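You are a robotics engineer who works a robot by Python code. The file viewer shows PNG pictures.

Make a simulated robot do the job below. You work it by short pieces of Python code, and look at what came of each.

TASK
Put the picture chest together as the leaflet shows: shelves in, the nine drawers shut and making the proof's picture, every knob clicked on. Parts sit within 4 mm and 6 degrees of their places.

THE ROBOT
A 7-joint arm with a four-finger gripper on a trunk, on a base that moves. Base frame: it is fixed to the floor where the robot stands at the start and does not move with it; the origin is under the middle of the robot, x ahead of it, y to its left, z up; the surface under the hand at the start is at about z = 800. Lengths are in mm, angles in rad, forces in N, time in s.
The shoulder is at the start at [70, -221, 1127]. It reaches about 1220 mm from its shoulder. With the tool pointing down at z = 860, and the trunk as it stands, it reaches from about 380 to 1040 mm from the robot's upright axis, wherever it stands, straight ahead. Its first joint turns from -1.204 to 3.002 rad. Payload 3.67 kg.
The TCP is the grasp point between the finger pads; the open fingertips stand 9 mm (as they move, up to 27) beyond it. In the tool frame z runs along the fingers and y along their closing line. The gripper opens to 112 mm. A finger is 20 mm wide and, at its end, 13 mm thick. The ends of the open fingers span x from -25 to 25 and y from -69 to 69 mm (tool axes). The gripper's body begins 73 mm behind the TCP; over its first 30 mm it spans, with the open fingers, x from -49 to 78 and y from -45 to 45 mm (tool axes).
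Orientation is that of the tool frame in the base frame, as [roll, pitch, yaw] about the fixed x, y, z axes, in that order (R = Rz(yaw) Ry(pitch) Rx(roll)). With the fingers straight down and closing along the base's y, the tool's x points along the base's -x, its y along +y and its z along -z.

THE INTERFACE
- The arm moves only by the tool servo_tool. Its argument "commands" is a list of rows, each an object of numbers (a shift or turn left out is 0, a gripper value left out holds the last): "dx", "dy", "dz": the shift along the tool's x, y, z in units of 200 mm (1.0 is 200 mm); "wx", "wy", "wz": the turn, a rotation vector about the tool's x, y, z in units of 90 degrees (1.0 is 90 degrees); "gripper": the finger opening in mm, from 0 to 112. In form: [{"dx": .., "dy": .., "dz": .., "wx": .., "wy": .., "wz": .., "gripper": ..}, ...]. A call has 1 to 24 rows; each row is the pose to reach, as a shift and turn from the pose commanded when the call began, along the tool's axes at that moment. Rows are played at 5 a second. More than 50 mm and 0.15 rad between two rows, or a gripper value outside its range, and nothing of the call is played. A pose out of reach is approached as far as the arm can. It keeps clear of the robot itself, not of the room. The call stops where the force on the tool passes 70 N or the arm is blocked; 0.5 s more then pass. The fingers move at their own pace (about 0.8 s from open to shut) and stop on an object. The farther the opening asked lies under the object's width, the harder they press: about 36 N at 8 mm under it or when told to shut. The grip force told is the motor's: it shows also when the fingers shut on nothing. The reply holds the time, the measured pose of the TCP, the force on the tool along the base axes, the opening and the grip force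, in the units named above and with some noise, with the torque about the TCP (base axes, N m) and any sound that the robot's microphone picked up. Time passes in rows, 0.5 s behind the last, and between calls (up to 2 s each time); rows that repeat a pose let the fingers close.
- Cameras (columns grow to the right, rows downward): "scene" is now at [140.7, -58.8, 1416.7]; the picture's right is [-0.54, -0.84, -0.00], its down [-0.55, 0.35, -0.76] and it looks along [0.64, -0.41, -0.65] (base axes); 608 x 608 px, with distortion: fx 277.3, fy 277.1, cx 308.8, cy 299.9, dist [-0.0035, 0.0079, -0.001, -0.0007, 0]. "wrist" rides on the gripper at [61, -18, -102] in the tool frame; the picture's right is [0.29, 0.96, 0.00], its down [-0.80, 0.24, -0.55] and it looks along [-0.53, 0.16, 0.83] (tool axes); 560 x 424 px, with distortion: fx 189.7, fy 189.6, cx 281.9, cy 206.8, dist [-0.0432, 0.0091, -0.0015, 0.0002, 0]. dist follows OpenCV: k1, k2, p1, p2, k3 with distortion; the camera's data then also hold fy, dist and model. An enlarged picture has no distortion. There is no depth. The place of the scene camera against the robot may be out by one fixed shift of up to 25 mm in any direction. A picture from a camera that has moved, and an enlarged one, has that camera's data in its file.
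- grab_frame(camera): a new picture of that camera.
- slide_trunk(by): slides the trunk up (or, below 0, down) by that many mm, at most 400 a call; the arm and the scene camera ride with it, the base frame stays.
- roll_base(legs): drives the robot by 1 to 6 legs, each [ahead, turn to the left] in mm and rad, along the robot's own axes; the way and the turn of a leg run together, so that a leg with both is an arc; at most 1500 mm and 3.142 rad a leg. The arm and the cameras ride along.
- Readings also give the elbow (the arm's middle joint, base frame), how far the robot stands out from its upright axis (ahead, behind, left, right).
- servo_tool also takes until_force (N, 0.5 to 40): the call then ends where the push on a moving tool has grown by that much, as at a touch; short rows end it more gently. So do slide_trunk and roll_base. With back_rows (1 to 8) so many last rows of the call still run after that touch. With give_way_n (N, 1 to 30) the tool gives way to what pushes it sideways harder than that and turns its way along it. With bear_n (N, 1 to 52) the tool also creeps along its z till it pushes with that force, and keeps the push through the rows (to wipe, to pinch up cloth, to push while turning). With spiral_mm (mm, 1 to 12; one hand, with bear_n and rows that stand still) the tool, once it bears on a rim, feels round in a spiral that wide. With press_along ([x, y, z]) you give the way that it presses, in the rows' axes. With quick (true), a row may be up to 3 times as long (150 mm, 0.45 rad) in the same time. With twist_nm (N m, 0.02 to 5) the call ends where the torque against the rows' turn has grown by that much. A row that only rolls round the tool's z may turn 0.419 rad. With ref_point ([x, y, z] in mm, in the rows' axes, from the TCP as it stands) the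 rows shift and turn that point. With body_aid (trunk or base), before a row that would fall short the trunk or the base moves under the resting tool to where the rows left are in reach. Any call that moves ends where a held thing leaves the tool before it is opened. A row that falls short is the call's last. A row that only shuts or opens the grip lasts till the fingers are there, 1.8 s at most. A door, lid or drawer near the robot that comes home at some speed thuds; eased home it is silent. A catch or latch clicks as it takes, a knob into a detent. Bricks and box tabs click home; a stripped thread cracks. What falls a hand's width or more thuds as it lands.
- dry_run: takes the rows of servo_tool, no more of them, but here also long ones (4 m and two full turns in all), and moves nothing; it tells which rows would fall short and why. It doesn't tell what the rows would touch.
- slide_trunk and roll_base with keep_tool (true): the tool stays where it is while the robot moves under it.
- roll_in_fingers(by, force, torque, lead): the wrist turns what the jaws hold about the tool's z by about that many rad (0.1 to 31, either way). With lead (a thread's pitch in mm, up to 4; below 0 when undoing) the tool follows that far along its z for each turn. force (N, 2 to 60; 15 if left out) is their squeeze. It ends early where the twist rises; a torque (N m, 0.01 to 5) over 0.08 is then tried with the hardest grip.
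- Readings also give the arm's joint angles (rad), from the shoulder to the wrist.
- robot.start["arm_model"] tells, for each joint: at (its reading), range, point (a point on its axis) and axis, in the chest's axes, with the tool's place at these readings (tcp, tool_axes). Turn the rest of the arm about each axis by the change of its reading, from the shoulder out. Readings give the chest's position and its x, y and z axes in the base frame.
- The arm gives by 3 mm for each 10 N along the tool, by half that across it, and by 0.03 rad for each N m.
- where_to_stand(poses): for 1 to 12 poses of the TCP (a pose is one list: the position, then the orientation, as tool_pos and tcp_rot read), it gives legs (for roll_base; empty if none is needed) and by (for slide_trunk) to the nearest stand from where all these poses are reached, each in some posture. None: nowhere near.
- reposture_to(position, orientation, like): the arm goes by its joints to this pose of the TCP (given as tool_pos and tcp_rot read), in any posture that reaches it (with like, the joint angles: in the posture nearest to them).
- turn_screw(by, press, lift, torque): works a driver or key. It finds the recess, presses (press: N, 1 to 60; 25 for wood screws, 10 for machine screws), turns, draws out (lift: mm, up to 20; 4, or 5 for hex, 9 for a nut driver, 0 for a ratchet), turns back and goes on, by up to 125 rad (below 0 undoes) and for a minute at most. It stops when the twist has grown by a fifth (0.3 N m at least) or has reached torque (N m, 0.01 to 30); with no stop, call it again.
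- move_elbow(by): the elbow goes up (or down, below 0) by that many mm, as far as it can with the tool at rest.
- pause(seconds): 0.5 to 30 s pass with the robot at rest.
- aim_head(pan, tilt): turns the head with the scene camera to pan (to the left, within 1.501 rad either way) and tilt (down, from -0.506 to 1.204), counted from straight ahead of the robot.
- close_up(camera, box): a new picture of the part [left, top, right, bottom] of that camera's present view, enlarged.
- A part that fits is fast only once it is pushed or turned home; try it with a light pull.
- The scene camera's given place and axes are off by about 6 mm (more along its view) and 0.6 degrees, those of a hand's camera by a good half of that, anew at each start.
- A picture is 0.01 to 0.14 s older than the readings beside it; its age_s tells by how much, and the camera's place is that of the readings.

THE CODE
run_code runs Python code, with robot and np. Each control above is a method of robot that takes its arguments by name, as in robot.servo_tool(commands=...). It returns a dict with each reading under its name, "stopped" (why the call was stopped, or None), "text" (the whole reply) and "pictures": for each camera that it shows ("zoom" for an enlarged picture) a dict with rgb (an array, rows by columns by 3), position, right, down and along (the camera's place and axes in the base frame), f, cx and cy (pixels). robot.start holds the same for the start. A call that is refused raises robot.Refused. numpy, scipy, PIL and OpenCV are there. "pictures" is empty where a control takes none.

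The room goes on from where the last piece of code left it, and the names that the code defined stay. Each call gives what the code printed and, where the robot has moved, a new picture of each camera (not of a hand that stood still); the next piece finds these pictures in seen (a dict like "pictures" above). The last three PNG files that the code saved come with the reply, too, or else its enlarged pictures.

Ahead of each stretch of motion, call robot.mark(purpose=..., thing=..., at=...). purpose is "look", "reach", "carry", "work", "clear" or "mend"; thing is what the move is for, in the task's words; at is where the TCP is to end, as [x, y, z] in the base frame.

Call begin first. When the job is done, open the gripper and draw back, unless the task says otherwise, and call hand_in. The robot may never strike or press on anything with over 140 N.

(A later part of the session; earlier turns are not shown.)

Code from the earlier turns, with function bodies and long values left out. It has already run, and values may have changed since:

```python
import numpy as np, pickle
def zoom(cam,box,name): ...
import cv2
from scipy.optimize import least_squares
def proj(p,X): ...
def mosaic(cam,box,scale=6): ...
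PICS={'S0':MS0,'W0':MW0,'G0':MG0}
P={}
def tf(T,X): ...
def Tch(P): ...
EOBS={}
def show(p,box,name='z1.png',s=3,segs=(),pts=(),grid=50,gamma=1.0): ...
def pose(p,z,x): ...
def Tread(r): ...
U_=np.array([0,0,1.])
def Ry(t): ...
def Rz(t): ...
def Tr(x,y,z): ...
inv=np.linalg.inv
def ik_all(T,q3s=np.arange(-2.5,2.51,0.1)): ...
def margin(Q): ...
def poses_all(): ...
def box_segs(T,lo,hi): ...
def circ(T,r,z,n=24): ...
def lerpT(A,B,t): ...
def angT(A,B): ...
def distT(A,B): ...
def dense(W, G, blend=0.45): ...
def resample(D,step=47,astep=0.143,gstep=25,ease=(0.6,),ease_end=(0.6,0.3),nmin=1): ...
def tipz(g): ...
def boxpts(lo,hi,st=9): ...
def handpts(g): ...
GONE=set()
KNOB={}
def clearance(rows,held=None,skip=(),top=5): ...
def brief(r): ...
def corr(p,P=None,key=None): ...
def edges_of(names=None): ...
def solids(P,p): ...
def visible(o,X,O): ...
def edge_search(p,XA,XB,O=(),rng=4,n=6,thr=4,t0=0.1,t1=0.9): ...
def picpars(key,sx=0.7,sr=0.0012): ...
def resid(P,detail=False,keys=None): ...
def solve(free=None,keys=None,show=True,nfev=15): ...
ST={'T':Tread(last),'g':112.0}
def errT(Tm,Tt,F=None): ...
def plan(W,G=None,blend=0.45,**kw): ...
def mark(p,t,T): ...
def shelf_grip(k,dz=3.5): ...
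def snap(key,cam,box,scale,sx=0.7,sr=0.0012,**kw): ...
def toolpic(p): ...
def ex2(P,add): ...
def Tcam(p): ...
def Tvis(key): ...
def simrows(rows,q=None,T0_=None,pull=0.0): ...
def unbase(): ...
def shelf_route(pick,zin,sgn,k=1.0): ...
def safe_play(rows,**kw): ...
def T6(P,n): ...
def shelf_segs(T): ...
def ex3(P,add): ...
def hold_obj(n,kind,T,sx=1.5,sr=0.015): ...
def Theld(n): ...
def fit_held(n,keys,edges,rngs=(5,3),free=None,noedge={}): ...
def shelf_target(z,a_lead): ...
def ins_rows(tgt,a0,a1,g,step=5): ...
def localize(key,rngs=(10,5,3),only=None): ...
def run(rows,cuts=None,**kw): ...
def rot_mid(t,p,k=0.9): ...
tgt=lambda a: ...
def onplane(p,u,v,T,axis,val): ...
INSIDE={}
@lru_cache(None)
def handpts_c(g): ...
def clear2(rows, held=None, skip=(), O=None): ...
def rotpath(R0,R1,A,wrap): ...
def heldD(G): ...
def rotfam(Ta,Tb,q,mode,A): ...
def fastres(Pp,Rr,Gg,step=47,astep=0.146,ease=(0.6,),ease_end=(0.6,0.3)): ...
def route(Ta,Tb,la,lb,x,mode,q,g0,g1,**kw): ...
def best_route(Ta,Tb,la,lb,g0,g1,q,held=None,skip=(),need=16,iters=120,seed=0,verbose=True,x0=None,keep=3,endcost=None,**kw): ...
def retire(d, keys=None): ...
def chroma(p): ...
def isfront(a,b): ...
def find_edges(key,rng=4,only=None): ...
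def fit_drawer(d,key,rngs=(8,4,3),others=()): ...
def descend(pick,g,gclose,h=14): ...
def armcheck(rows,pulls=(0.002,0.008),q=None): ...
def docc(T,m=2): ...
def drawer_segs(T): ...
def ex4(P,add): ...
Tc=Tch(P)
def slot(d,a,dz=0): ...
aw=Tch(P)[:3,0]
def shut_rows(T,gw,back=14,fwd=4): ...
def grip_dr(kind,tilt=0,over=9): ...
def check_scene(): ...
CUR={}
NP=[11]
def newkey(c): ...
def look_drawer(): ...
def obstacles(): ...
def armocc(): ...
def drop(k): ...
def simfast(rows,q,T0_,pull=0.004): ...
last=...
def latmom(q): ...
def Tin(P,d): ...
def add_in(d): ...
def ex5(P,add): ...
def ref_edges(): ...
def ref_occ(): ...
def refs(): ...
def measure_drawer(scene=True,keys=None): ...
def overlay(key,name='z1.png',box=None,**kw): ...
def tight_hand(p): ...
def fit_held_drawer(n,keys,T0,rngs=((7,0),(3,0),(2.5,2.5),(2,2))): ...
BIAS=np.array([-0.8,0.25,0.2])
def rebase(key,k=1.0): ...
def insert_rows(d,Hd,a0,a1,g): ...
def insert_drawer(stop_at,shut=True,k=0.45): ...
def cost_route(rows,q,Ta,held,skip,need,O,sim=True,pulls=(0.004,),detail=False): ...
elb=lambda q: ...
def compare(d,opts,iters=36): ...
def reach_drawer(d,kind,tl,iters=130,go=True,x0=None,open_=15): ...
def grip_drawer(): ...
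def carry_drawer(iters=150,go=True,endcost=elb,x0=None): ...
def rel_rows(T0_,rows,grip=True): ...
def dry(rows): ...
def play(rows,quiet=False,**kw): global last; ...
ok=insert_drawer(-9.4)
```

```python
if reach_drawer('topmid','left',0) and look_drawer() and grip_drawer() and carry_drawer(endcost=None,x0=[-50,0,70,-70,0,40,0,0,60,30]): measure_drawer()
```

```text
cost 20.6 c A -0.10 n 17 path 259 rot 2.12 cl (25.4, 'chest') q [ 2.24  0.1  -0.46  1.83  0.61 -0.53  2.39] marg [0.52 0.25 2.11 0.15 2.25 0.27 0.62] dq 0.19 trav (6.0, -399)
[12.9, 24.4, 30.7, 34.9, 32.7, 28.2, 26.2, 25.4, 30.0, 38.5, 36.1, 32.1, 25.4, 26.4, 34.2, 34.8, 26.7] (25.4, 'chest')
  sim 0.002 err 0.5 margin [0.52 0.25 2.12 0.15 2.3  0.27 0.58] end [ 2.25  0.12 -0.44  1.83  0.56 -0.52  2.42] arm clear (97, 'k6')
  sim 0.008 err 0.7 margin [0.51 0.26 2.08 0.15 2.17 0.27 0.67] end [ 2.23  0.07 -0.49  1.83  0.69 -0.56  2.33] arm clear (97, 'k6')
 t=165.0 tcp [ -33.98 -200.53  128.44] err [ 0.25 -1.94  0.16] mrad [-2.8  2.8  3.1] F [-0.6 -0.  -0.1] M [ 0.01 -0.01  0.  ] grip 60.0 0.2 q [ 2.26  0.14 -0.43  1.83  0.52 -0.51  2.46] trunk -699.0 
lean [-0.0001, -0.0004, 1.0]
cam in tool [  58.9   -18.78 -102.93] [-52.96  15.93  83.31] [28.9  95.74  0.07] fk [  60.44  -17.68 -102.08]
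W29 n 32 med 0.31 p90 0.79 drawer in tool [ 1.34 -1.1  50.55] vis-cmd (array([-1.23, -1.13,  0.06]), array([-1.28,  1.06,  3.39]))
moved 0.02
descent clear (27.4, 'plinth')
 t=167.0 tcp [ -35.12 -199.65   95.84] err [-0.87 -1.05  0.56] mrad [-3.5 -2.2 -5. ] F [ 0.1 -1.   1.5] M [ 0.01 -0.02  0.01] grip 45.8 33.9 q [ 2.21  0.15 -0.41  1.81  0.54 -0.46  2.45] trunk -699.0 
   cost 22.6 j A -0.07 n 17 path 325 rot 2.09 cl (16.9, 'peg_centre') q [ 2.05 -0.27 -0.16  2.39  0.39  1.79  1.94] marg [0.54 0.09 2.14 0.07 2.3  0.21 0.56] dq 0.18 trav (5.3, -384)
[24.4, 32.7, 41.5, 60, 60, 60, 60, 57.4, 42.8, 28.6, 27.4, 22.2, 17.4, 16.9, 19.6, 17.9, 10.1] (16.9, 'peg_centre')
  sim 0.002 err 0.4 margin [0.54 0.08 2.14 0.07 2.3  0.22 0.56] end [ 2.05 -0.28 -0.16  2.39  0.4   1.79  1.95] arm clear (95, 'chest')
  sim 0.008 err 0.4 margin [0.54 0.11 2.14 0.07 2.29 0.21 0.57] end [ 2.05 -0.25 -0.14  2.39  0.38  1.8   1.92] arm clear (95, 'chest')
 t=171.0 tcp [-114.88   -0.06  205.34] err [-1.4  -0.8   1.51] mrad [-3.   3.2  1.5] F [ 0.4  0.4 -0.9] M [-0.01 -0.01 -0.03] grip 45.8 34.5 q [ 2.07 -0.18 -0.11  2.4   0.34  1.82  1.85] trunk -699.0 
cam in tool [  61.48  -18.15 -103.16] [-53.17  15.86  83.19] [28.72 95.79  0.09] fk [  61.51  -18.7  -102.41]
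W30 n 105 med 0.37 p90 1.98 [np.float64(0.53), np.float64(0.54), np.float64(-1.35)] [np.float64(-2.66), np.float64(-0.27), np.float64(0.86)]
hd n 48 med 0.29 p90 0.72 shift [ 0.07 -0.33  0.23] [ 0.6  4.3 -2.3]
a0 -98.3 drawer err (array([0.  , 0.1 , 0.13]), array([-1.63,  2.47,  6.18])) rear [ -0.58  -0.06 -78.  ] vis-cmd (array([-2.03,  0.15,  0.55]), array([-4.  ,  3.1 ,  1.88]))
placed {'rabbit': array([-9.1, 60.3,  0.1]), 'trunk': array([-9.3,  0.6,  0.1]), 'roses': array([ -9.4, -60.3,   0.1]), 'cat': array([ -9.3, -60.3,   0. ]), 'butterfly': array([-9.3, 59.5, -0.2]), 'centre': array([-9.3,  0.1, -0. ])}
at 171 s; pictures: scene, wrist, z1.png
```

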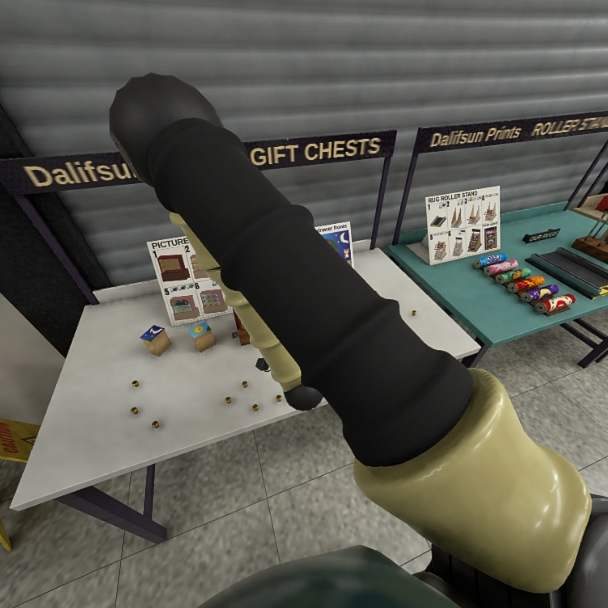

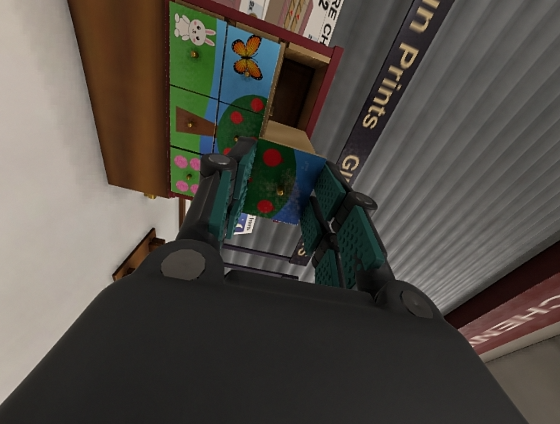

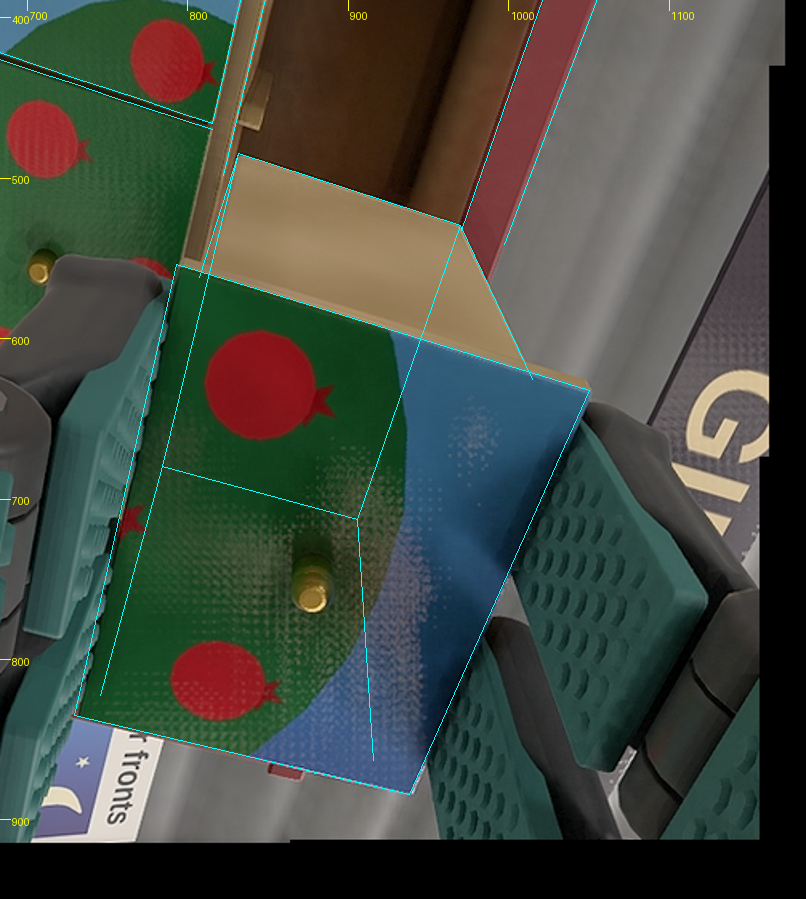

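```python
ok=insert_drawer(-9.4);print(ok)
if ok:
    check_scene()
    if reach_drawer('sun','left',0) and look_drawer() and grip_drawer() and carry_drawer(x0=[-70,0,60,-70,0,40,0,0,60,30]): measure_drawer()
```

```text
lead 9.4 a1 -22.3 16 10 clear (3.2, 'in_centre') to loose parts (60, '')
 t=174.6 tcp [-40.16   0.16 204.24] err [-0.64 -0.74  1.63] mrad [-1.6  0.6 -4.2] F [-0.2  0.7  0.6] M [-0.02 -0.05  0.01] grip 45.8 34.2 q [ 2.08 -0.16 -0.14  2.25  0.3   1.67  1.81] trunk -699.0 
 t=178.0 tcp [-35.26   0.33 203.24] err [-4.09 -0.57  0.63] mrad [ 0.4  0.6 -4.2] F [-2.1  0.2 -0.7] M [-0.02 -0.01  0.03] grip 19.6 0.1 q [ 2.08 -0.15 -0.14  2.25  0.29  1.66  1.81] trunk -700.0 ["stopped in row 10: the force on the tool changed by as much as was asked; the commanded pose now lies on the row's line, as far along as the tool got"]
tips at a -8.3
True
scene check {'sun': 'ok', 'moon': 'ok', 'k0': 'ok', 'k1': 'ok', 'k2': 'ok', 'k3': 'ok', 'k4': 'ok', 'k5': 'ok', 'k6': 'ok', 'k7': '?(0.31,2,-2)', 'k8': '?(0.32,1,-1)'}
   cost 20.7 j A -0.01 n 15 path 334 rot 1.75 cl (25.7, 'chest') q [ 2.14 -0.12  0.1   1.46 -0.03 -0.67  1.63] marg [0.63 0.25 2.37 0.18 2.57 0.31 1.19] dq 0.21 trav (5.2, -174)
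[15.0, 26.4, 34.9, 29.3, 25.7, 40.6, 50.6, 56.4, 47.8, 37.0, 35.1, 37.1, 35.3, 32.0, 26.7] (25.7, 'chest')
  sim 0.002 err 0.5 margin [0.63 0.24 2.38 0.18 2.57 0.31 1.19] end [ 2.14 -0.11  0.12  1.46 -0.07 -0.67  1.66] arm clear (94, 'chest')
  sim 0.008 err 0.5 margin [0.64 0.26 2.36 0.18 2.57 0.31 1.2 ] end [ 2.14 -0.14  0.07  1.46  0.03 -0.67  1.59] arm clear (94, 'chest')
 t=181.5 tcp [ 43.64 221.61 129.04] err [-1.26 -0.97  0.76] mrad [2.2 5.7 4.7] F [-0.3 -0.1 -0.1] M [-0.03 -0.02  0.01] grip 60.2 0.0 q [ 2.14 -0.09  0.14  1.47 -0.1  -0.68  1.68] trunk -700.0 
lean [0.0003, -0.0004, 1.0]
cam in tool [  61.71  -19.53 -101.87] [-53.21  16.14  83.12] [28.82 95.76 -0.15] fk [  60.48  -19.61 -100.99]
W32 n 33 med 0.18 p90 0.58 drawer in tool [-0.53  1.59 51.24] vis-cmd (array([-1.54, -0.22,  0.76]), array([2.68, 3.55, 4.42]))
moved 0.06
descent clear (54.7, 'plinth')
 t=183.1 tcp [ 44.27 223.51  95.34] err [-0.58  0.97  0.06] mrad [-3.7  1.4  0.1] F [-0.   0.1  0. ] M [-0.01  0.02 -0.01] grip 45.7 33.3 q [ 2.09 -0.1   0.12  1.45 -0.1  -0.65  1.68] trunk -700.0 
   cost 23.0 j A 0.06 n 18 path 309 rot 2.23 cl (17.8, 'peg_butterfly') q [ 1.79  0.69  0.63  2.36 -0.24  1.9   0.71] marg [0.71 0.31 1.93 0.09 2.32 0.1  1.33] dq 0.2 trav (7.6, -409)
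[25.2, 33.3, 32.0, 25.1, 30.1, 43.3, 57.7, 60, 60, 52.5, 38.1, 25.3, 20.6, 19.5, 17.8, 17.9, 17.2, 9.0] (17.8, 'peg_butterfly')
  sim 0.002 err 0.9 margin [0.71 0.31 1.94 0.09 2.32 0.1  1.33] end [ 1.79  0.68  0.62  2.36 -0.24  1.91  0.72] arm clear (82, 'chest')
  sim 0.008 err 0.9 margin [0.71 0.31 1.92 0.09 2.32 0.1  1.33] end [ 1.78  0.7   0.64  2.36 -0.25  1.9   0.7 ] arm clear (82, 'chest')
 t=187.1 tcp [-115.39   61.06  205.34] err [-1.9   0.59  1.48] mrad [ 1.   2.2 -1.5] F [ 0.3 -0.1 -0.5] M [0.01 0.03 0.03] grip 45.7 33.4 q [ 1.81  0.67  0.61  2.37 -0.22  1.91  0.74] trunk -700.0 
cam in tool [  60.41  -18.39 -103.23] [-53.    15.91  83.29] [28.74 95.78  0.  ] fk [  61.59  -19.22 -103.5 ]
W33 n 78 med 0.39 p90 0.86 [np.float64(0.84), np.float64(-0.93), np.float64(-1.0)] [np.float64(-1.3), np.float64(-0.32), np.float64(-0.67)]
S34 n 137 med 0.24 p90 0.86 [np.float64(0.05), np.float64(0.28), np.float64(-0.02)] [np.float64(-0.04), np.float64(0.09), np.float64(0.22)]
hd n 79 med 0.35 p90 0.79 shift [-0.62 -0.71  1.1 ] [-12.7  14.6  -1.4]
a0 -99.0 drawer err (array([-0.  , -0.25, -0.21]), array([ 2.77, 14.53, 13.8 ])) rear [ -0.83  -1.34 -77.98] vis-cmd (array([-2.16, -0.84,  0.5 ]), array([ 1.3 ,  1.02, -0.73]))
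placed {'rabbit': array([-9.2, 60.3,  0.1]), 'trunk': array([-9.3,  0.6,  0.1]), 'roses': array([ -9.4, -60.3,   0.1]), 'cat': array([ -9.1, -60.5,   0. ]), 'butterfly': array([-9.3, 59.4, -0.2]), 'centre': array([-8.4, -0.1, -0. ]), 'topmid': array([-8.6,  0.3,  0. ])}
at 187 s; pictures: scene, wrist, z1.png, z2.png
```

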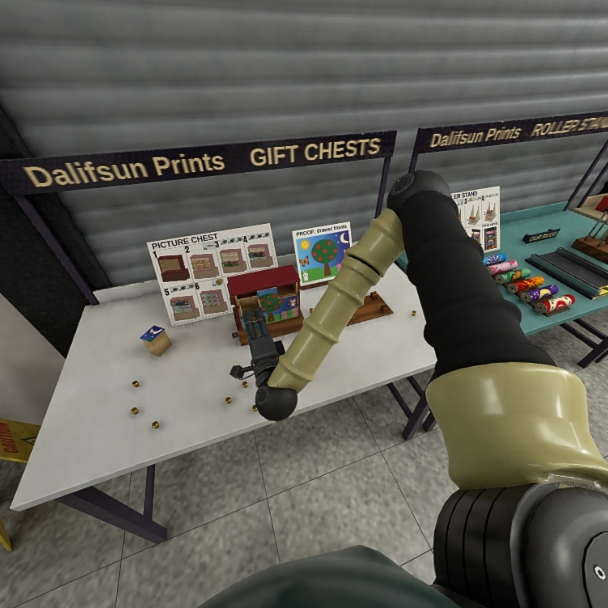

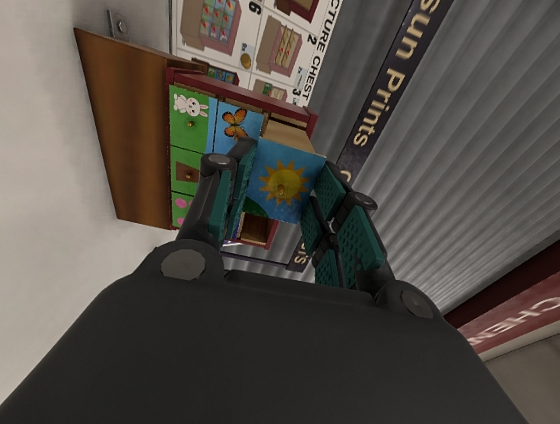

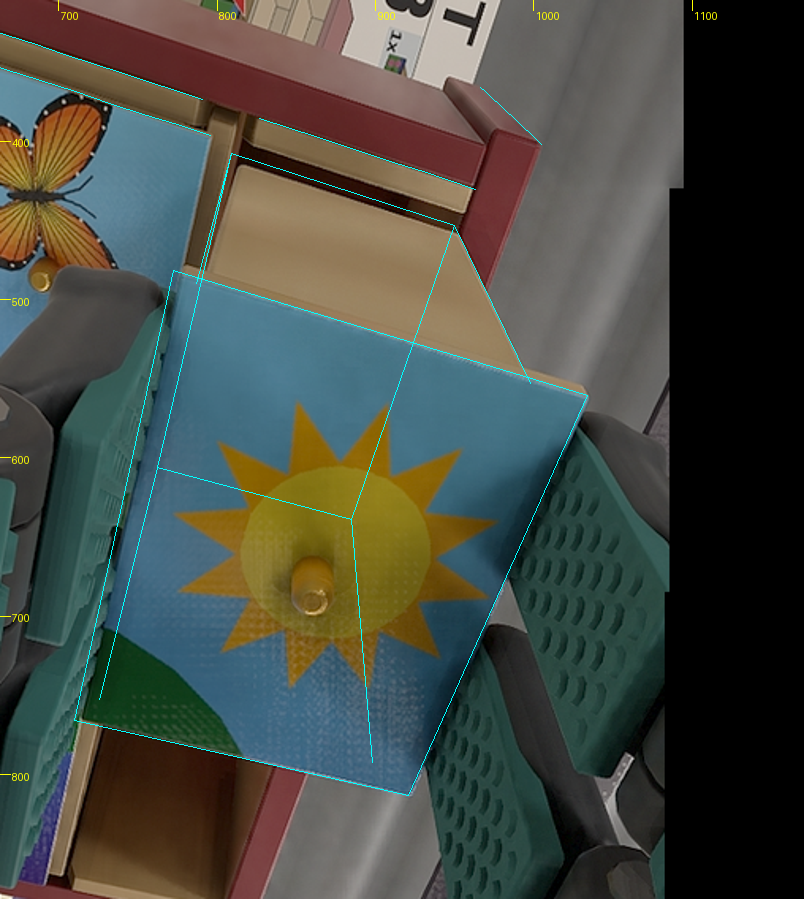

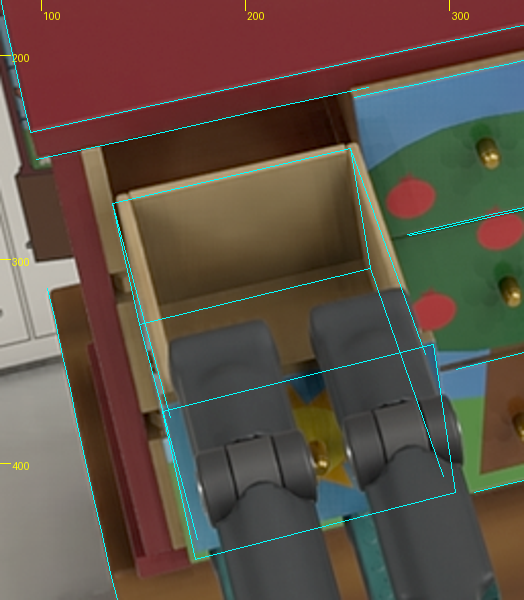

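```python
def refit(keys,rngs=((2.5,4),(2.5,3),(2,2))):
    d=CUR['d'];kw=keys[0]
    for e in [e for e in EOBS if e[1].startswith('hd.')]: del EOBS[e]
    solve([x for x in P if x.startswith(tuple(k+'_' for k in keys))],keys=keys,show=False)
    fit_held_drawer('hd',keys,Tvis(kw)@inv(CUR['G']),rngs);a0=tf(inv(Tc),Theld('hd')[:3,3])[0];S_=slot(d,a0,2)
    print('a0',a0.round(1),'drawer err',errT(Theld('hd'),S_,Tc),'rear',tf(inv(S_),tf(Theld('hd'),[0,0,-78])),'vis-cmd',errT(Tvis(kw),ST['T'],Tc))
    for k,nm in zip(keys,('z1.png','z2.png')):
        uv=proj(corr(PICS[k],P,k),np.r_[tf(Theld('hd'),[[x,y,z] for x in(-40,40) for y in(-30,35) for z in(0,-95)])]);box=np.r_[uv.min(0),uv.max(0)]
        overlay(k,nm,box=box,extra=drawer_segs(Theld('hd')),gamma=0.7,s=(800 if k[0]=='W' else 600)/max(box[2:]-box[:2]))
refit(['W33','S34'])
```

```text
hd n 95 med 0.2 p90 0.86 shift [-0.21 -0.3  -0.11] [-0.9  3.7 -2.4]
a0 -97.8 drawer err (array([-0.  , -0.66,  0.19]), array([3.75, 2.68, 2.9 ])) rear [  0.43  -0.02 -78.  ] vis-cmd (array([-1.97, -0.86,  0.55]), array([ 1.35,  1.7 , -0.73]))
at 187 s; pictures: z1.png, z2.png
```

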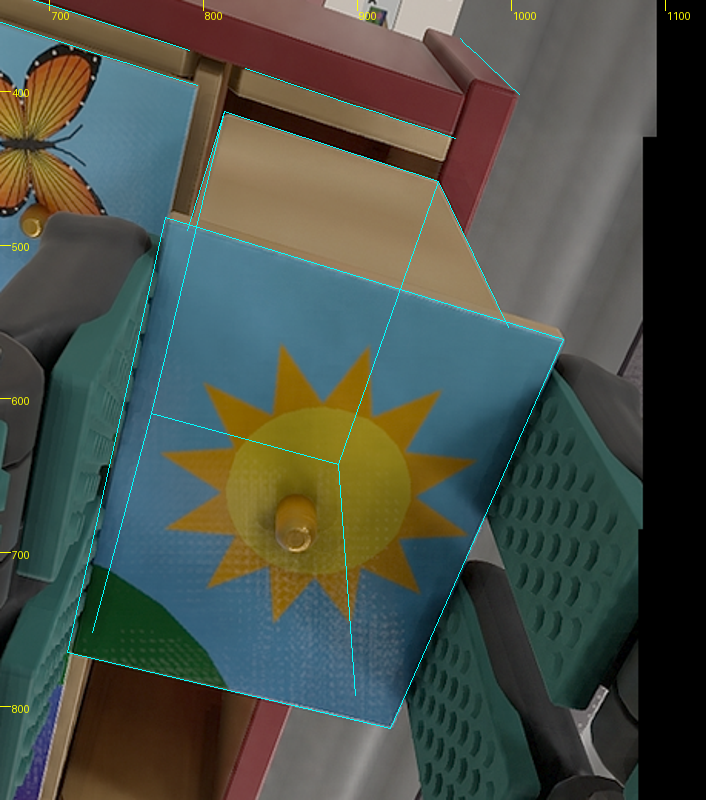

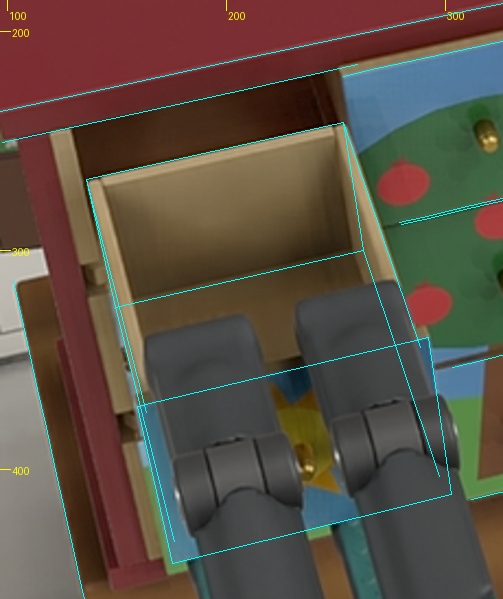

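```python
ok=insert_drawer(-9.4,k=0.3);print(ok)
if ok:
    check_scene()
    if reach_drawer('moon','left',0) and look_drawer() and grip_drawer() and carry_drawer(x0=[-90,0,70,-100,0,40,0,0,60,30]):
        k0=NP[0];measure_drawer();refit([k for k in PICS if k[0]!='F' and int(k[1:])>k0])
```

```text
lead 8.9 a1 -21.8 16 10 clear (3.2, 'in_butterfly') to loose parts (60, '')
 t=190.8 tcp [-40.6   59.83 204.24] err [-1.08 -0.4   1.66] mrad [ 2.4 -3.8  3.2] F [-0.8  0.1 -0.2] M [ 0.04 -0.01 -0.02] grip 45.7 33.9 q [ 1.84  0.68  0.61  2.23 -0.2   1.75  0.75] trunk -700.0 
 t=194.1 tcp [-36.71  60.19 202.84] err [-5.55 -0.04  0.26] mrad [ 2.4 -1.8  3.2] F [-1.3  0.6  0.3] M [0.01 0.03 0.01] grip 19.8 0.3 q [ 1.84  0.68  0.61  2.22 -0.2   1.74  0.76] trunk -701.0 ["stopped in row 10: the force on the tool changed by as much as was asked; the commanded pose now lies on the row's line, as far along as the tool got"]
tips at a -9.9
True
scene check {'moon': 'ok', 'k0': 'ok', 'k1': 'ok', 'k2': 'ok', 'k3': '?(0.78,-1,0)', 'k4': 'ok', 'k5': 'ok', 'k6': 'ok', 'k7': '?(0.15,-4,1)', 'k8': 'ok'}
   cost 22.8 c A -0.18 n 16 path 378 rot 1.91 cl (26.6, 'chest') q [ 1.61  0.22  1.26  1.13  1.74  1.31 -1.34] marg [1.14 0.62 1.31 0.25 1.12 0.21 1.67] dq 0.2 trav (7.3, -342)
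[17.9, 25.1, 26.6, 49.1, 60, 60, 60, 60, 53.6, 40.3, 32.3, 29.8, 32.1, 31.2, 30.8, 26.7] (26.6, 'chest')
  sim 0.002 err 0.7 margin [1.14 0.62 1.3  0.25 1.12 0.21 1.67] end [ 1.61  0.22  1.26  1.13  1.74  1.32 -1.34] arm clear (135, 'chest')
  sim 0.008 err 0.7 margin [1.14 0.62 1.32 0.25 1.11 0.21 1.66] end [ 1.62  0.22  1.25  1.13  1.75  1.31 -1.34] arm clear (137, 'chest')
 t=197.7 tcp [ 78.85 363.85 127.94] err [-0.19  0.78 -0.34] mrad [ 0.8  1.9 -1.1] F [-0.9  0.2 -0.3] M [ 0.02 -0.02  0.01] grip 60.6 0.0 q [ 1.61  0.22  1.25  1.13  1.75  1.31 -1.34] trunk -701.0 
lean [0.0003, -0.0004, 1.0]
cam in tool [  62.14  -20.31 -102.56] [-52.9   15.92  83.36] [29.01 95.7   0.13] fk [  63.05  -20.81 -101.61]
W35 n 32 med 0.4 p90 1.03 drawer in tool [-0.83  0.32 51.29] vis-cmd (array([-0.73,  0.23,  0.81]), array([1.08, 4.11, 0.84]))
moved 0.1
descent clear (60, '')
 t=199.3 tcp [ 78.69 364.32  96.04] err [-0.25  1.26  0.76] mrad [-1.8 -1.1  3.4] F [-0.   0.1  0. ] M [ 0.   -0.01 -0.01] grip 46.2 34.4 q [ 1.58  0.21  1.24  1.11  1.73  1.28 -1.33] trunk -701.0 
   cost 29.1 j A 0.12 n 17 path 584 rot 2.12 cl (22.2, 'peg_topmid') q [ 2.05  0.68  0.17  2.41 -0.3   1.84  1.01] marg [0.92 0.59 1.33 0.06 1.13 0.12 1.7 ] dq 0.2 trav (8.5, -409)
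[25.0, 39.0, 42.0, 43.0, 44.8, 48.5, 54.8, 60, 60, 40.3, 28.3, 25.4, 25.2, 22.2, 24.0, 19.1, 9.3] (22.2, 'peg_topmid')
  sim 0.002 err 0.8 margin [0.92 0.59 1.33 0.06 1.13 0.12 1.7 ] end [ 2.04  0.69  0.18  2.41 -0.31  1.84  1.  ] arm clear (133, 'chest')
  sim 0.008 err 0.8 margin [0.92 0.59 1.33 0.06 1.13 0.12 1.7 ] end [ 2.05  0.65  0.16  2.41 -0.28  1.85  1.04] arm clear (133, 'chest')
 t=203.2 tcp [-115.77  -60.5   205.24] err [-2.28 -0.78  1.36] mrad [2.  0.2 1.5] F [-0.3 -0.3 -0.3] M [0.   0.02 0.01] grip 45.5 33.8 q [ 2.04  0.73  0.21  2.41 -0.33  1.82  0.96] trunk -701.0 
cam in tool [  61.71  -20.74 -102.58] [-53.23  15.86  83.16] [28.59 95.82  0.01] fk [  60.53  -20.08 -104.06]
W36 n 120 med 0.8 p90 1.82 [np.float64(0.96), np.float64(-0.45), np.float64(0.57)] [np.float64(-6.13), np.float64(0.43), np.float64(-0.16)]
S37 n 202 med 0.32 p90 0.99 [np.float64(-0.02), np.float64(-0.09), np.float64(-0.28)] [np.float64(-0.02), np.float64(-0.06), np.float64(0.37)]
hd n 94 med 0.18 p90 0.64 shift [ 0.69 -0.11 -0.53] [ 0.   5.  -3.6]
a0 -97.2 drawer err (array([-0.  , -1.34, -0.16]), array([ 3.01, -1.18,  5.44])) rear [  0.91  -0.06 -78.  ] vis-cmd (array([-1.74, -0.8 , -0.03]), array([-0.12, -1.39,  1.33]))
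placed {'rabbit': array([-9.2, 60.3,  0.1]), 'trunk': array([-9.4,  0.6,  0.2]), 'roses': array([ -9.4, -60.1,   0.1]), 'cat': array([ -9.1, -60.1,  -0.1]), 'butterfly': array([-8.7, 59.3, -0.2]), 'centre': array([-8.1, -0.4, -0.1]), 'topmid': array([-9.1,  0.6,  0.2]), 'sun': array([-8.8, 60.5,  0.2])}
hd n 94 med 0.17 p90 0.66 shift [ 0.68 -0.11 -0.53] [ 0.1  4.9 -3.6]
a0 -97.2 drawer err (array([-0.  , -1.33, -0.16]), array([ 3.05, -1.22,  5.33])) rear [  0.92  -0.07 -78.  ] vis-cmd (array([-1.74, -0.8 , -0.04]), array([-0.12, -1.4 ,  1.33]))
at 203 s; pictures: scene, wrist, z1.png, z2.png
```

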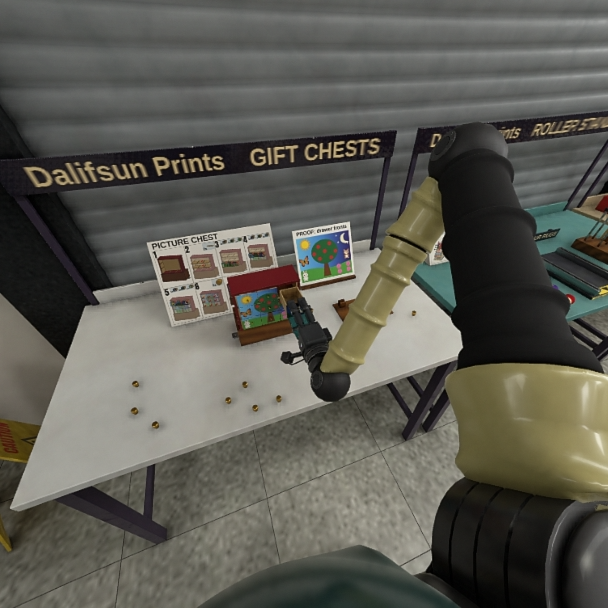

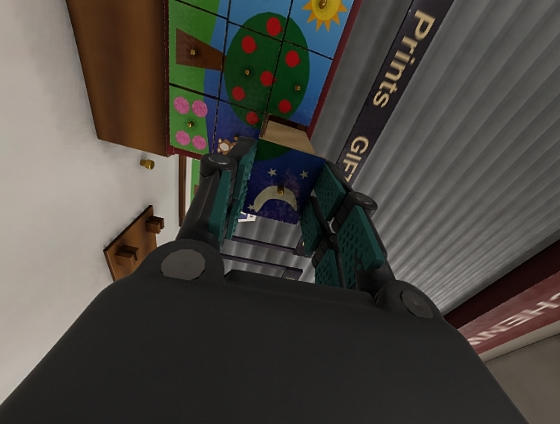

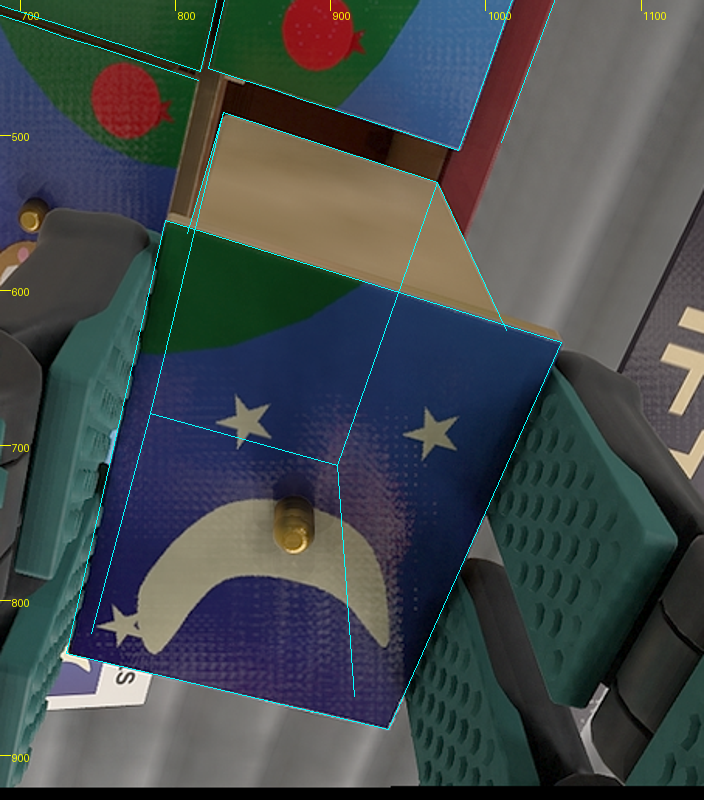

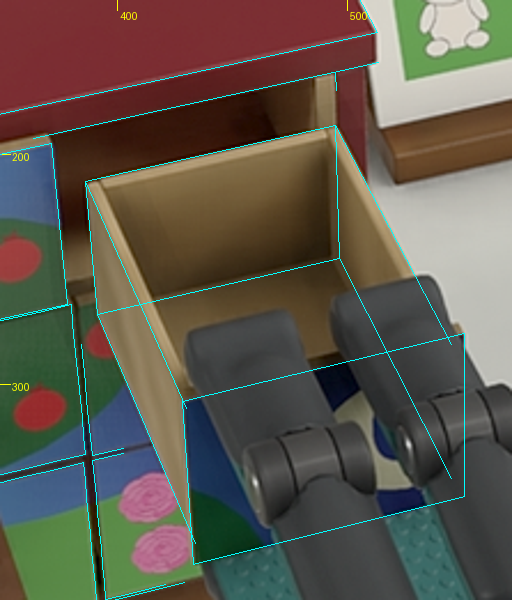

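```python
ok=insert_drawer(-9.4,k=0.5);print(ok)
p=zoom('scene',[228,275,308,355],'z1.png')
```

```text
lead 8.5 a1 -21.4 16 10 clear (3.2, 'in_cat') to loose parts (60, '')
 t=206.8 tcp [-39.72 -59.83 202.54] err [-0.23 -0.83  0.11] mrad [-2.8  0.4 -0.5] F [-0.6 -0.4  2. ] M [-0.07 -0.02 -0.03] grip 45.5 33.6 q [ 2.06  0.72  0.24  2.26 -0.27  1.67  0.98] trunk -701.0 
 t=210.4 tcp [-37.06 -59.88 202.74] err [-5.91 -0.89  0.31] mrad [-0.8  0.4 -0.5] F [-2.4 -0.4  0.3] M [ 0.03 -0.06 -0.01] grip 19.7 0.2 q [ 2.06  0.72  0.25  2.26 -0.27  1.66  0.98] trunk -701.0 ["stopped in row 10: the force on the tool changed by as much as was asked; the commanded pose now lies on the row's line, as far along as the tool got"]
tips at a -10.2
True
at 210 s; pictures: scene, wrist, z1.png
```

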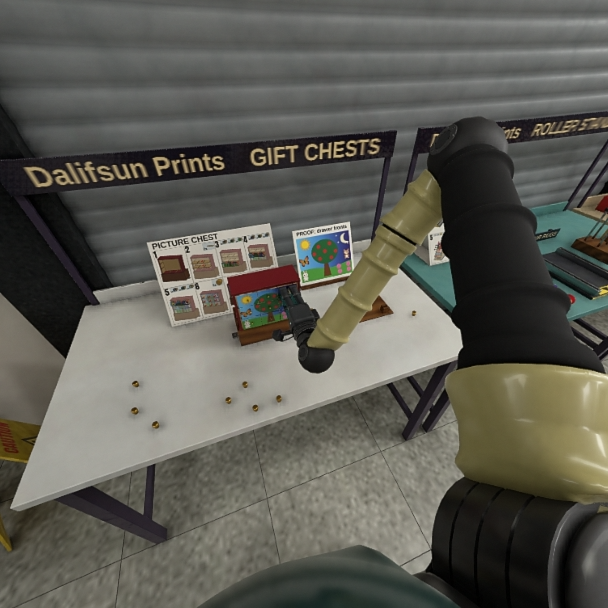

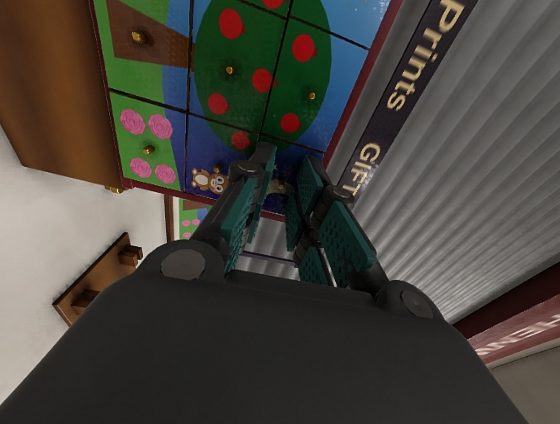

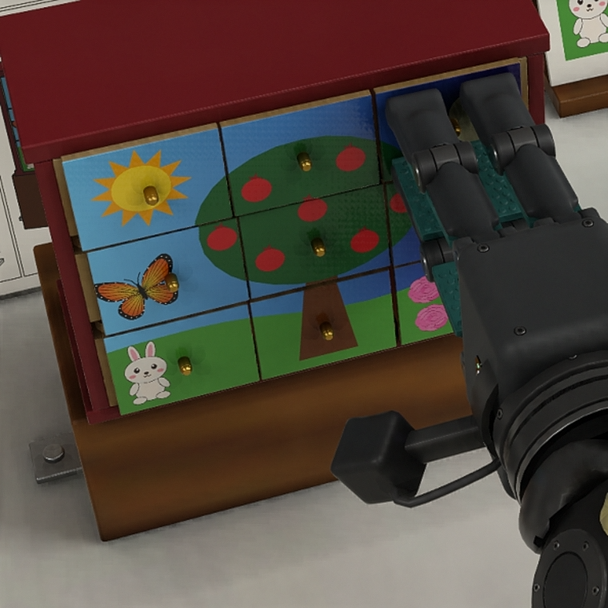

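```python
from scipy.spatial import ConvexHull
KP=dict(rn=6,hn=9.5,rh=8,H=17,c=0.8)
TH=np.linspace(0,2*np.pi,48,endpoint=False)
def ring(r,z): return np.c_[r*np.cos(TH),r*np.sin(TH),np.full(48,z)]
def knob_parts(k=None):
    k=k or KP;c=k['c']
    return [np.r_[ring(k['rn']-0.3,0),ring(k['rn'],0.4),ring(k['rn'],k['hn'])],np.r_[ring(k['rh']-c,k['hn']),ring(k['rh'],k['hn']+c),ring(k['rh'],k['H']-c),ring(k['rh']-c,k['H'])]]
def sil_dist(p,T,parts,uv):
    d=[]
    for X in parts:
        e=ConvexHull(proj(p,tf(T,X))).equations;d.append((uv@e[:,:2].T+e[:,2]).max(1))
    return np.min(d,0)
def gold_contour(p,X,rad=20,thr=None,up=3):
    u,v=proj(p,X)[0];r=int(rad*p['f']/((X-p['position'])@p['along'])*1.25)+4;H,W=p['rgb'].shape[:2];x0,y0=max(0,int(u)-r),max(0,int(v)-r)
    a=p['rgb'][y0:min(H,int(v)+r),x0:min(W,int(u)+r)].astype(np.float32);a=cv2.resize(a,None,fx=up,fy=up,interpolation=cv2.INTER_CUBIC)
    b=a[...,2];bg=np.median(b);s=(np.maximum(a[...,0],a[...,1])-b)/(np.maximum(a[...,0],a[...,1])+25);s0=np.median(s)
    m=(s>s0+(thr or 0.2)).astype(np.uint8);m=cv2.morphologyEx(m,cv2.MORPH_CLOSE,np.ones((5,5),np.uint8))
    cs=cv2.findContours(m,cv2.RETR_EXTERNAL,cv2.CHAIN_APPROX_NONE)[0]
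    if not cs: return np.zeros((0,2))
    c=max(cs,key=cv2.contourArea)[:,0].astype(float);c=c[::max(1,len(c)//70)];return (c+0.5)/up-0.5+[x0,y0]
def Tk(xy): return Tr(xy[0],xy[1],P['zt'])
C={k:corr(PICS[k],P,k) for k in ('S0','S1','W4','W6','W0','W1')}
ob=[(k,gold_contour(C[k],np.r_[KNOB['k7'][:2],P['zt']+9],16)) for k in C]
def f(x):
    k=dict(rn=x[2],hn=x[3],rh=x[4],H=x[5],c=x[6]);return np.concatenate([sil_dist(C[n],Tk(x[:2]),knob_parts(k),uv-x[7+2*i:9+2*i]) for i,(n,uv) in enumerate(ob)]+[x[7:]*1.0])
s=least_squares(f,np.r_[KNOB['k7'][:2],6,9.5,8,17,0.8,np.zeros(12)],loss='soft_l1');print(s.x,np.sqrt(np.mean(s.fun**2)))
KP.update(rn=s.x[2],hn=s.x[3],rh=s.x[4],H=s.x[5],c=s.x[6])
def fit_knob(k,keys,quiet=False):
    out=[]
    for n in keys:
        c=corr(PICS[n],P,n);uv=gold_contour(c,np.r_[KNOB[k][:2],P['zt']+9],16)
        s=least_squares(lambda x:sil_dist(c,Tk(x),knob_parts(),uv),KNOB[k][:2],loss='soft_l1');out.append((s.x,np.sqrt(np.mean(s.fun**2))))
    if not quiet: print(k,[(tf(inv(Tc),np.r_[x,0])[:2].round(1),round(e,2)) for x,e in out])
    return out
for k in KNOB:
    o=fit_knob(k,['S0','S1']);KNOB[k]=np.r_[np.mean([x for x,e in o],0),P['zt']]
```

```text
[ 834.73 -564.68    5.35    8.07    7.33   16.7     0.94    0.03    0.04   -0.17   -0.11    0.02   -0.16   -0.68   -0.02    0.26    0.07    0.22   -0.11] 0.2897135562645166
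k0 [(array([-44.5, 425.4]), np.float64(0.24)), (array([-44.4, 425.4]), np.float64(0.19))]
k1 [(array([-134.2,  419.3]), np.float64(0.21)), (array([-134. ,  419.2]), np.float64(0.2))]
k2 [(array([-194.7,  364. ]), np.float64(0.18)), (array([-194.6,  363.9]), np.float64(0.18))]
k3 [(array([-154.9,  123.3]), np.float64(0.2)), (array([-154.9,  123.2]), np.float64(0.17))]
k4 [(array([-189. ,  175.7]), np.float64(0.2)), (array([-189.1,  175.5]), np.float64(0.24))]
k5 [(array([-236.7,  109.1]), np.float64(0.2)), (array([-236.8,  108.9]), np.float64(0.2))]
k6 [(array([-231.7,   41.2]), np.float64(0.17)), (array([-231.8,   41. ]), np.float64(0.22))]
k7 [(array([  74.6, -168.3]), np.float64(0.25)), (array([  74.8, -168.2]), np.float64(0.32))]
k8 [(array([ -68.3, -526.6]), np.float64(0.21)), (array([ -68.3, -526.5]), np.float64(0.2))]
at 210 s; pictures: none, as the robot has not moved
```

```python
def obstacles():
    Tc=Tch(P);O={'table':(Tc,(-285,-660,-40),(430,660,0)),'chest':(Tc,(-9.5,-104,80),(82,104,233)),'plinth':(Tc,(0,-111,0),(116,111,80)),'brk':(Tc,(40,-132,0),(76,132,6)),
     'proof':(Tc@Tr(220,0,0)@Ry(0.44),(-3,-428,0),(60,-175,245)),'pstand':(Tc,(210,-428,0),(240,-175,16)),'leaflet':(Tc@Tr(172,0,0)@Ry(0.5),(0,-95,0),(60,331,305)),'rack':(Tc,(-45,-465,0),(100,-260,32)),
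     'banner':(Tc,(400,-700,0),(500,700,900))}
    for k,x in KNOB.items():
        if k not in GONE: O[k]=(Tr(x[0],x[1],P['zt']),(-7.5,-7.5,0),(7.5,7.5,17))
    for d,v in INSIDE.items():
        T=slot(d,-9.3);O['peg_'+d]=(T,(-3,-3,0),(3,3,9)) if v==1 else (T,(-7.5,-7.5,0),(7.5,7.5,17))
    return O
TIPH=7.0
def knob_pick(k,yaw=np.pi/2):
    Tc=Tch(P);return pose(np.r_[KNOB[k][:2],P['zt']+TIPH+tipz(11)],-U_,Tc[:3,:3]@[np.cos(yaw),np.sin(yaw),0])
def go_rows(rows,**kw): return run(rows,cuts=[] if len(rows)<=24 else [len(rows)-24] if len(rows)<30 else None,**kw)
def reach_knob(k,yaws=(90,),iters=110,x0=None,back=22,go=True,need=22,hh=26,lb=4,**kw):
    best=None
    for y in yaws:
        hov=Tr(0,0,hh)@knob_pick(k,np.radians(y))
        rows,c,info=best_route(ST['T'],hov,-aw*back,U_*lb,ST['g'],30,last['joint angles'],iters=iters if len(yaws)==1 else iters//2,keep=2,need=need,x0=[-40,0,20,-10,0,30,0,0,30,30] if x0 is None else x0,**kw)
        if best is None or c<best[0]: best=(c,rows,y,hov)
    c,rows,y,hov=best;CUR.update(k=k,yaw=np.radians(y),rows=rows);cl=clear2(rows);print('yaw',y,[c[0] for c in cl],min(cl[2:-2]));ok=armcheck(rows)
    if go and ok and min(cl[2:-2])[0]>12:
        mark('reach','knob',hov);r=go_rows(rows);print('lean',r['chest axes'][2]);return True
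def look_knob():
    k=CUR['k'];key=newkey('W');w={**robot.grab_frame(camera='wrist')['pictures']['wrist'],'cam':'wrist'};u,v=proj(corr(w),np.r_[KNOB[k][:2],P['zt']+9])[0]
    p=mosaic('wrist',[u-46,v-35,u+47,v+35],6);t=corr(toolpic(p),P)
    Tt=Tr(*(Tch(P)[:3,:3]@BIAS))@ST['T'];X0=tf(inv(Tt),np.r_[KNOB[k][:2],P['zt']]);R=inv(Tread(last))[:3,:3]
    def TT(x): T=np.eye(4);T[:3,:3]=R;T[:3,3]=x;return T
    uv=gold_contour(t,X0+[0,0,-9],13);s=least_squares(lambda x:np.r_[sil_dist(t,TT(x),knob_parts(),uv)/3,(x[2]-X0[2])/0.7],X0,loss='soft_l1')
    rms=np.sqrt(np.mean(s.fun**2))*3;CUR['kx']=s.x;print('knob in tool',s.x,'expected',X0,'rms px',rms.round(2))
    show(t,(0,0,*p['rgb'].shape[1::-1]),'z1.png',1,[tf(TT(s.x),np.r_[r_,r_[:1]]) for r_ in (ring(KP['rh'],KP['H']-1),ring(KP['rn'],0))],grid=0)
    return rms<1.6 and np.abs(s.x-X0).max()<3.5
check_scene()
if reach_knob('k6'): print(look_knob())
```

```text
scene check {'k0': 'ok', 'k1': 'ok', 'k2': 'ok', 'k3': 'ok', 'k4': 'ok', 'k5': 'ok', 'k6': 'ok', 'k7': '?(0.53,3,1)', 'k8': 'ok'}
   cost 18.3 c A -0.30 n 14 path 282 rot 1.7 cl (45.5, 'k6') q [1.99 0.78 0.64 2.25 1.4  0.9  0.04] marg [0.87 1.06 1.93 0.07 1.46 0.31 2.04] dq 0.19 trav (4.6, -410)
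yaw 90 [17.0, 36.6, 52.6, 60, 60, 60, 60, 60, 60, 56.5, 45.5, 34.1, 24.3, 16.2] (34.1, 'k6')
  sim 0.002 err 0.6 margin [0.87 1.06 1.93 0.07 1.46 0.31 2.04] end [1.99 0.79 0.64 2.25 1.4  0.91 0.04] arm clear (154, 'table')
  sim 0.008 err 0.6 margin [0.87 1.06 1.93 0.07 1.46 0.31 2.04] end [1.99 0.78 0.63 2.25 1.4  0.9  0.04] arm clear (154, 'table')
 t=213.5 tcp [-232.02   40.84   59.54] err [-0.29 -0.23  0.42] mrad [-2.  -2.6  0.5] F [1.3 0.1 0.2] M [-0.02  0.05 -0.01] grip 29.9 0.2 q [1.99 0.78 0.64 2.25 1.4  0.91 0.05] trunk -701.0 
lean [0.0004, -0.0004, 1.0]
knob in tool [-0.1   0.35 59.29] expected [-0.25  0.8  59.32] rms px 0.42
True
at 214 s; pictures: scene, wrist, z1.png
```

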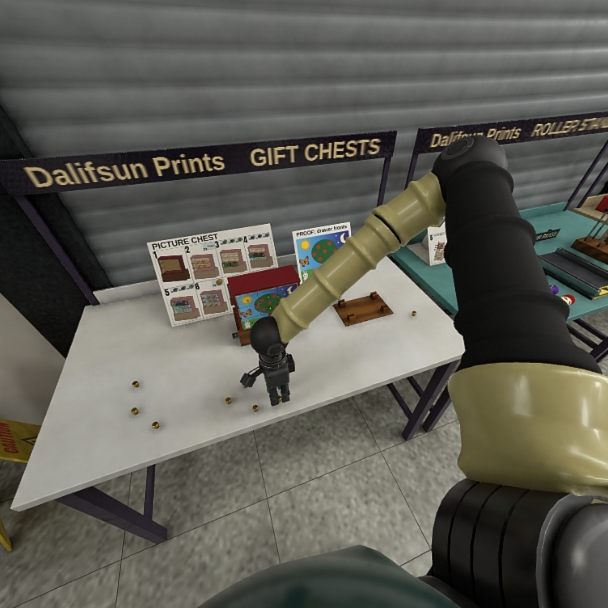

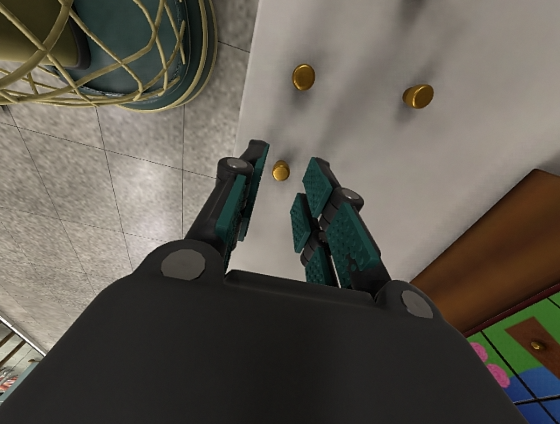

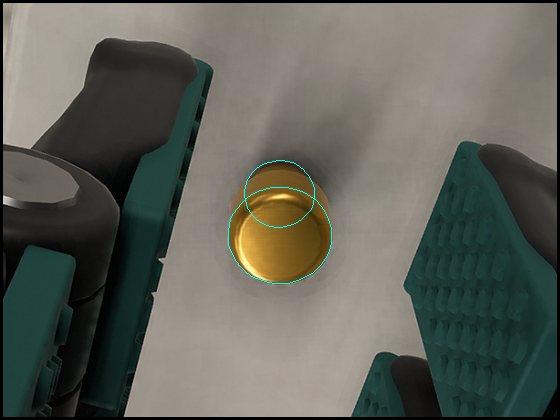

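```python
def grip_knob(k=0.5):
    Tt=Tr(*(Tch(P)[:3,:3]@BIAS))@ST['T'];X0=tf(inv(Tt),np.r_[KNOB[CUR['k']][:2],P['zt']]);X=X0+(CUR['kx']-X0)*k
    pick=ST['T']@Tr(X[0],X[1],X[2]-TIPH-tipz(11));h=ST['T'][2,3]-pick[2,3]
    rows=[(Tr(0,0,z)@pick,g) for z,g in ((h*0.65,30),(h*0.25,27),(1.5,24),(0,21))]
    mark('reach','knob',pick);r=run(rows+[(pick,0)]);GONE.add(CUR['k'])
    return 8<r['grip_width']<16 and r['grip_force']>20 and np.linalg.norm(r['force'])<8
print(grip_knob())
pk=mosaic('wrist',[235,150,329,221],6);t=corr(toolpic(pk),P)
Tn=pose([0,0,TIPH+tipz(11)],[0,0,-1],[1,0,0])
show(t,(0,0,*pk['rgb'].shape[1::-1]),'z1.png',1.8,[tf(Tn,np.r_[r_,r_[:1]]) for r_ in (ring(KP['rh'],KP['H']-1),ring(KP['rn'],0))],grid=0,gamma=0.7)
p=zoom('scene',[262,380,302,420],'z2.png')
```

```text
t=215.1 tcp [-231.48   39.55   32.94] err [-0.33 -1.36  0.01] mrad [-2.  -0.6  0.5] F [-0.1 -0.1 -0.6] M [0.   0.02 0.  ] grip 10.5 35.8 q [1.94 0.76 0.63 2.23 1.36 0.88 0.07] trunk -701.0 
True
at 215 s; pictures: scene, wrist, z1.png, z2.png
```

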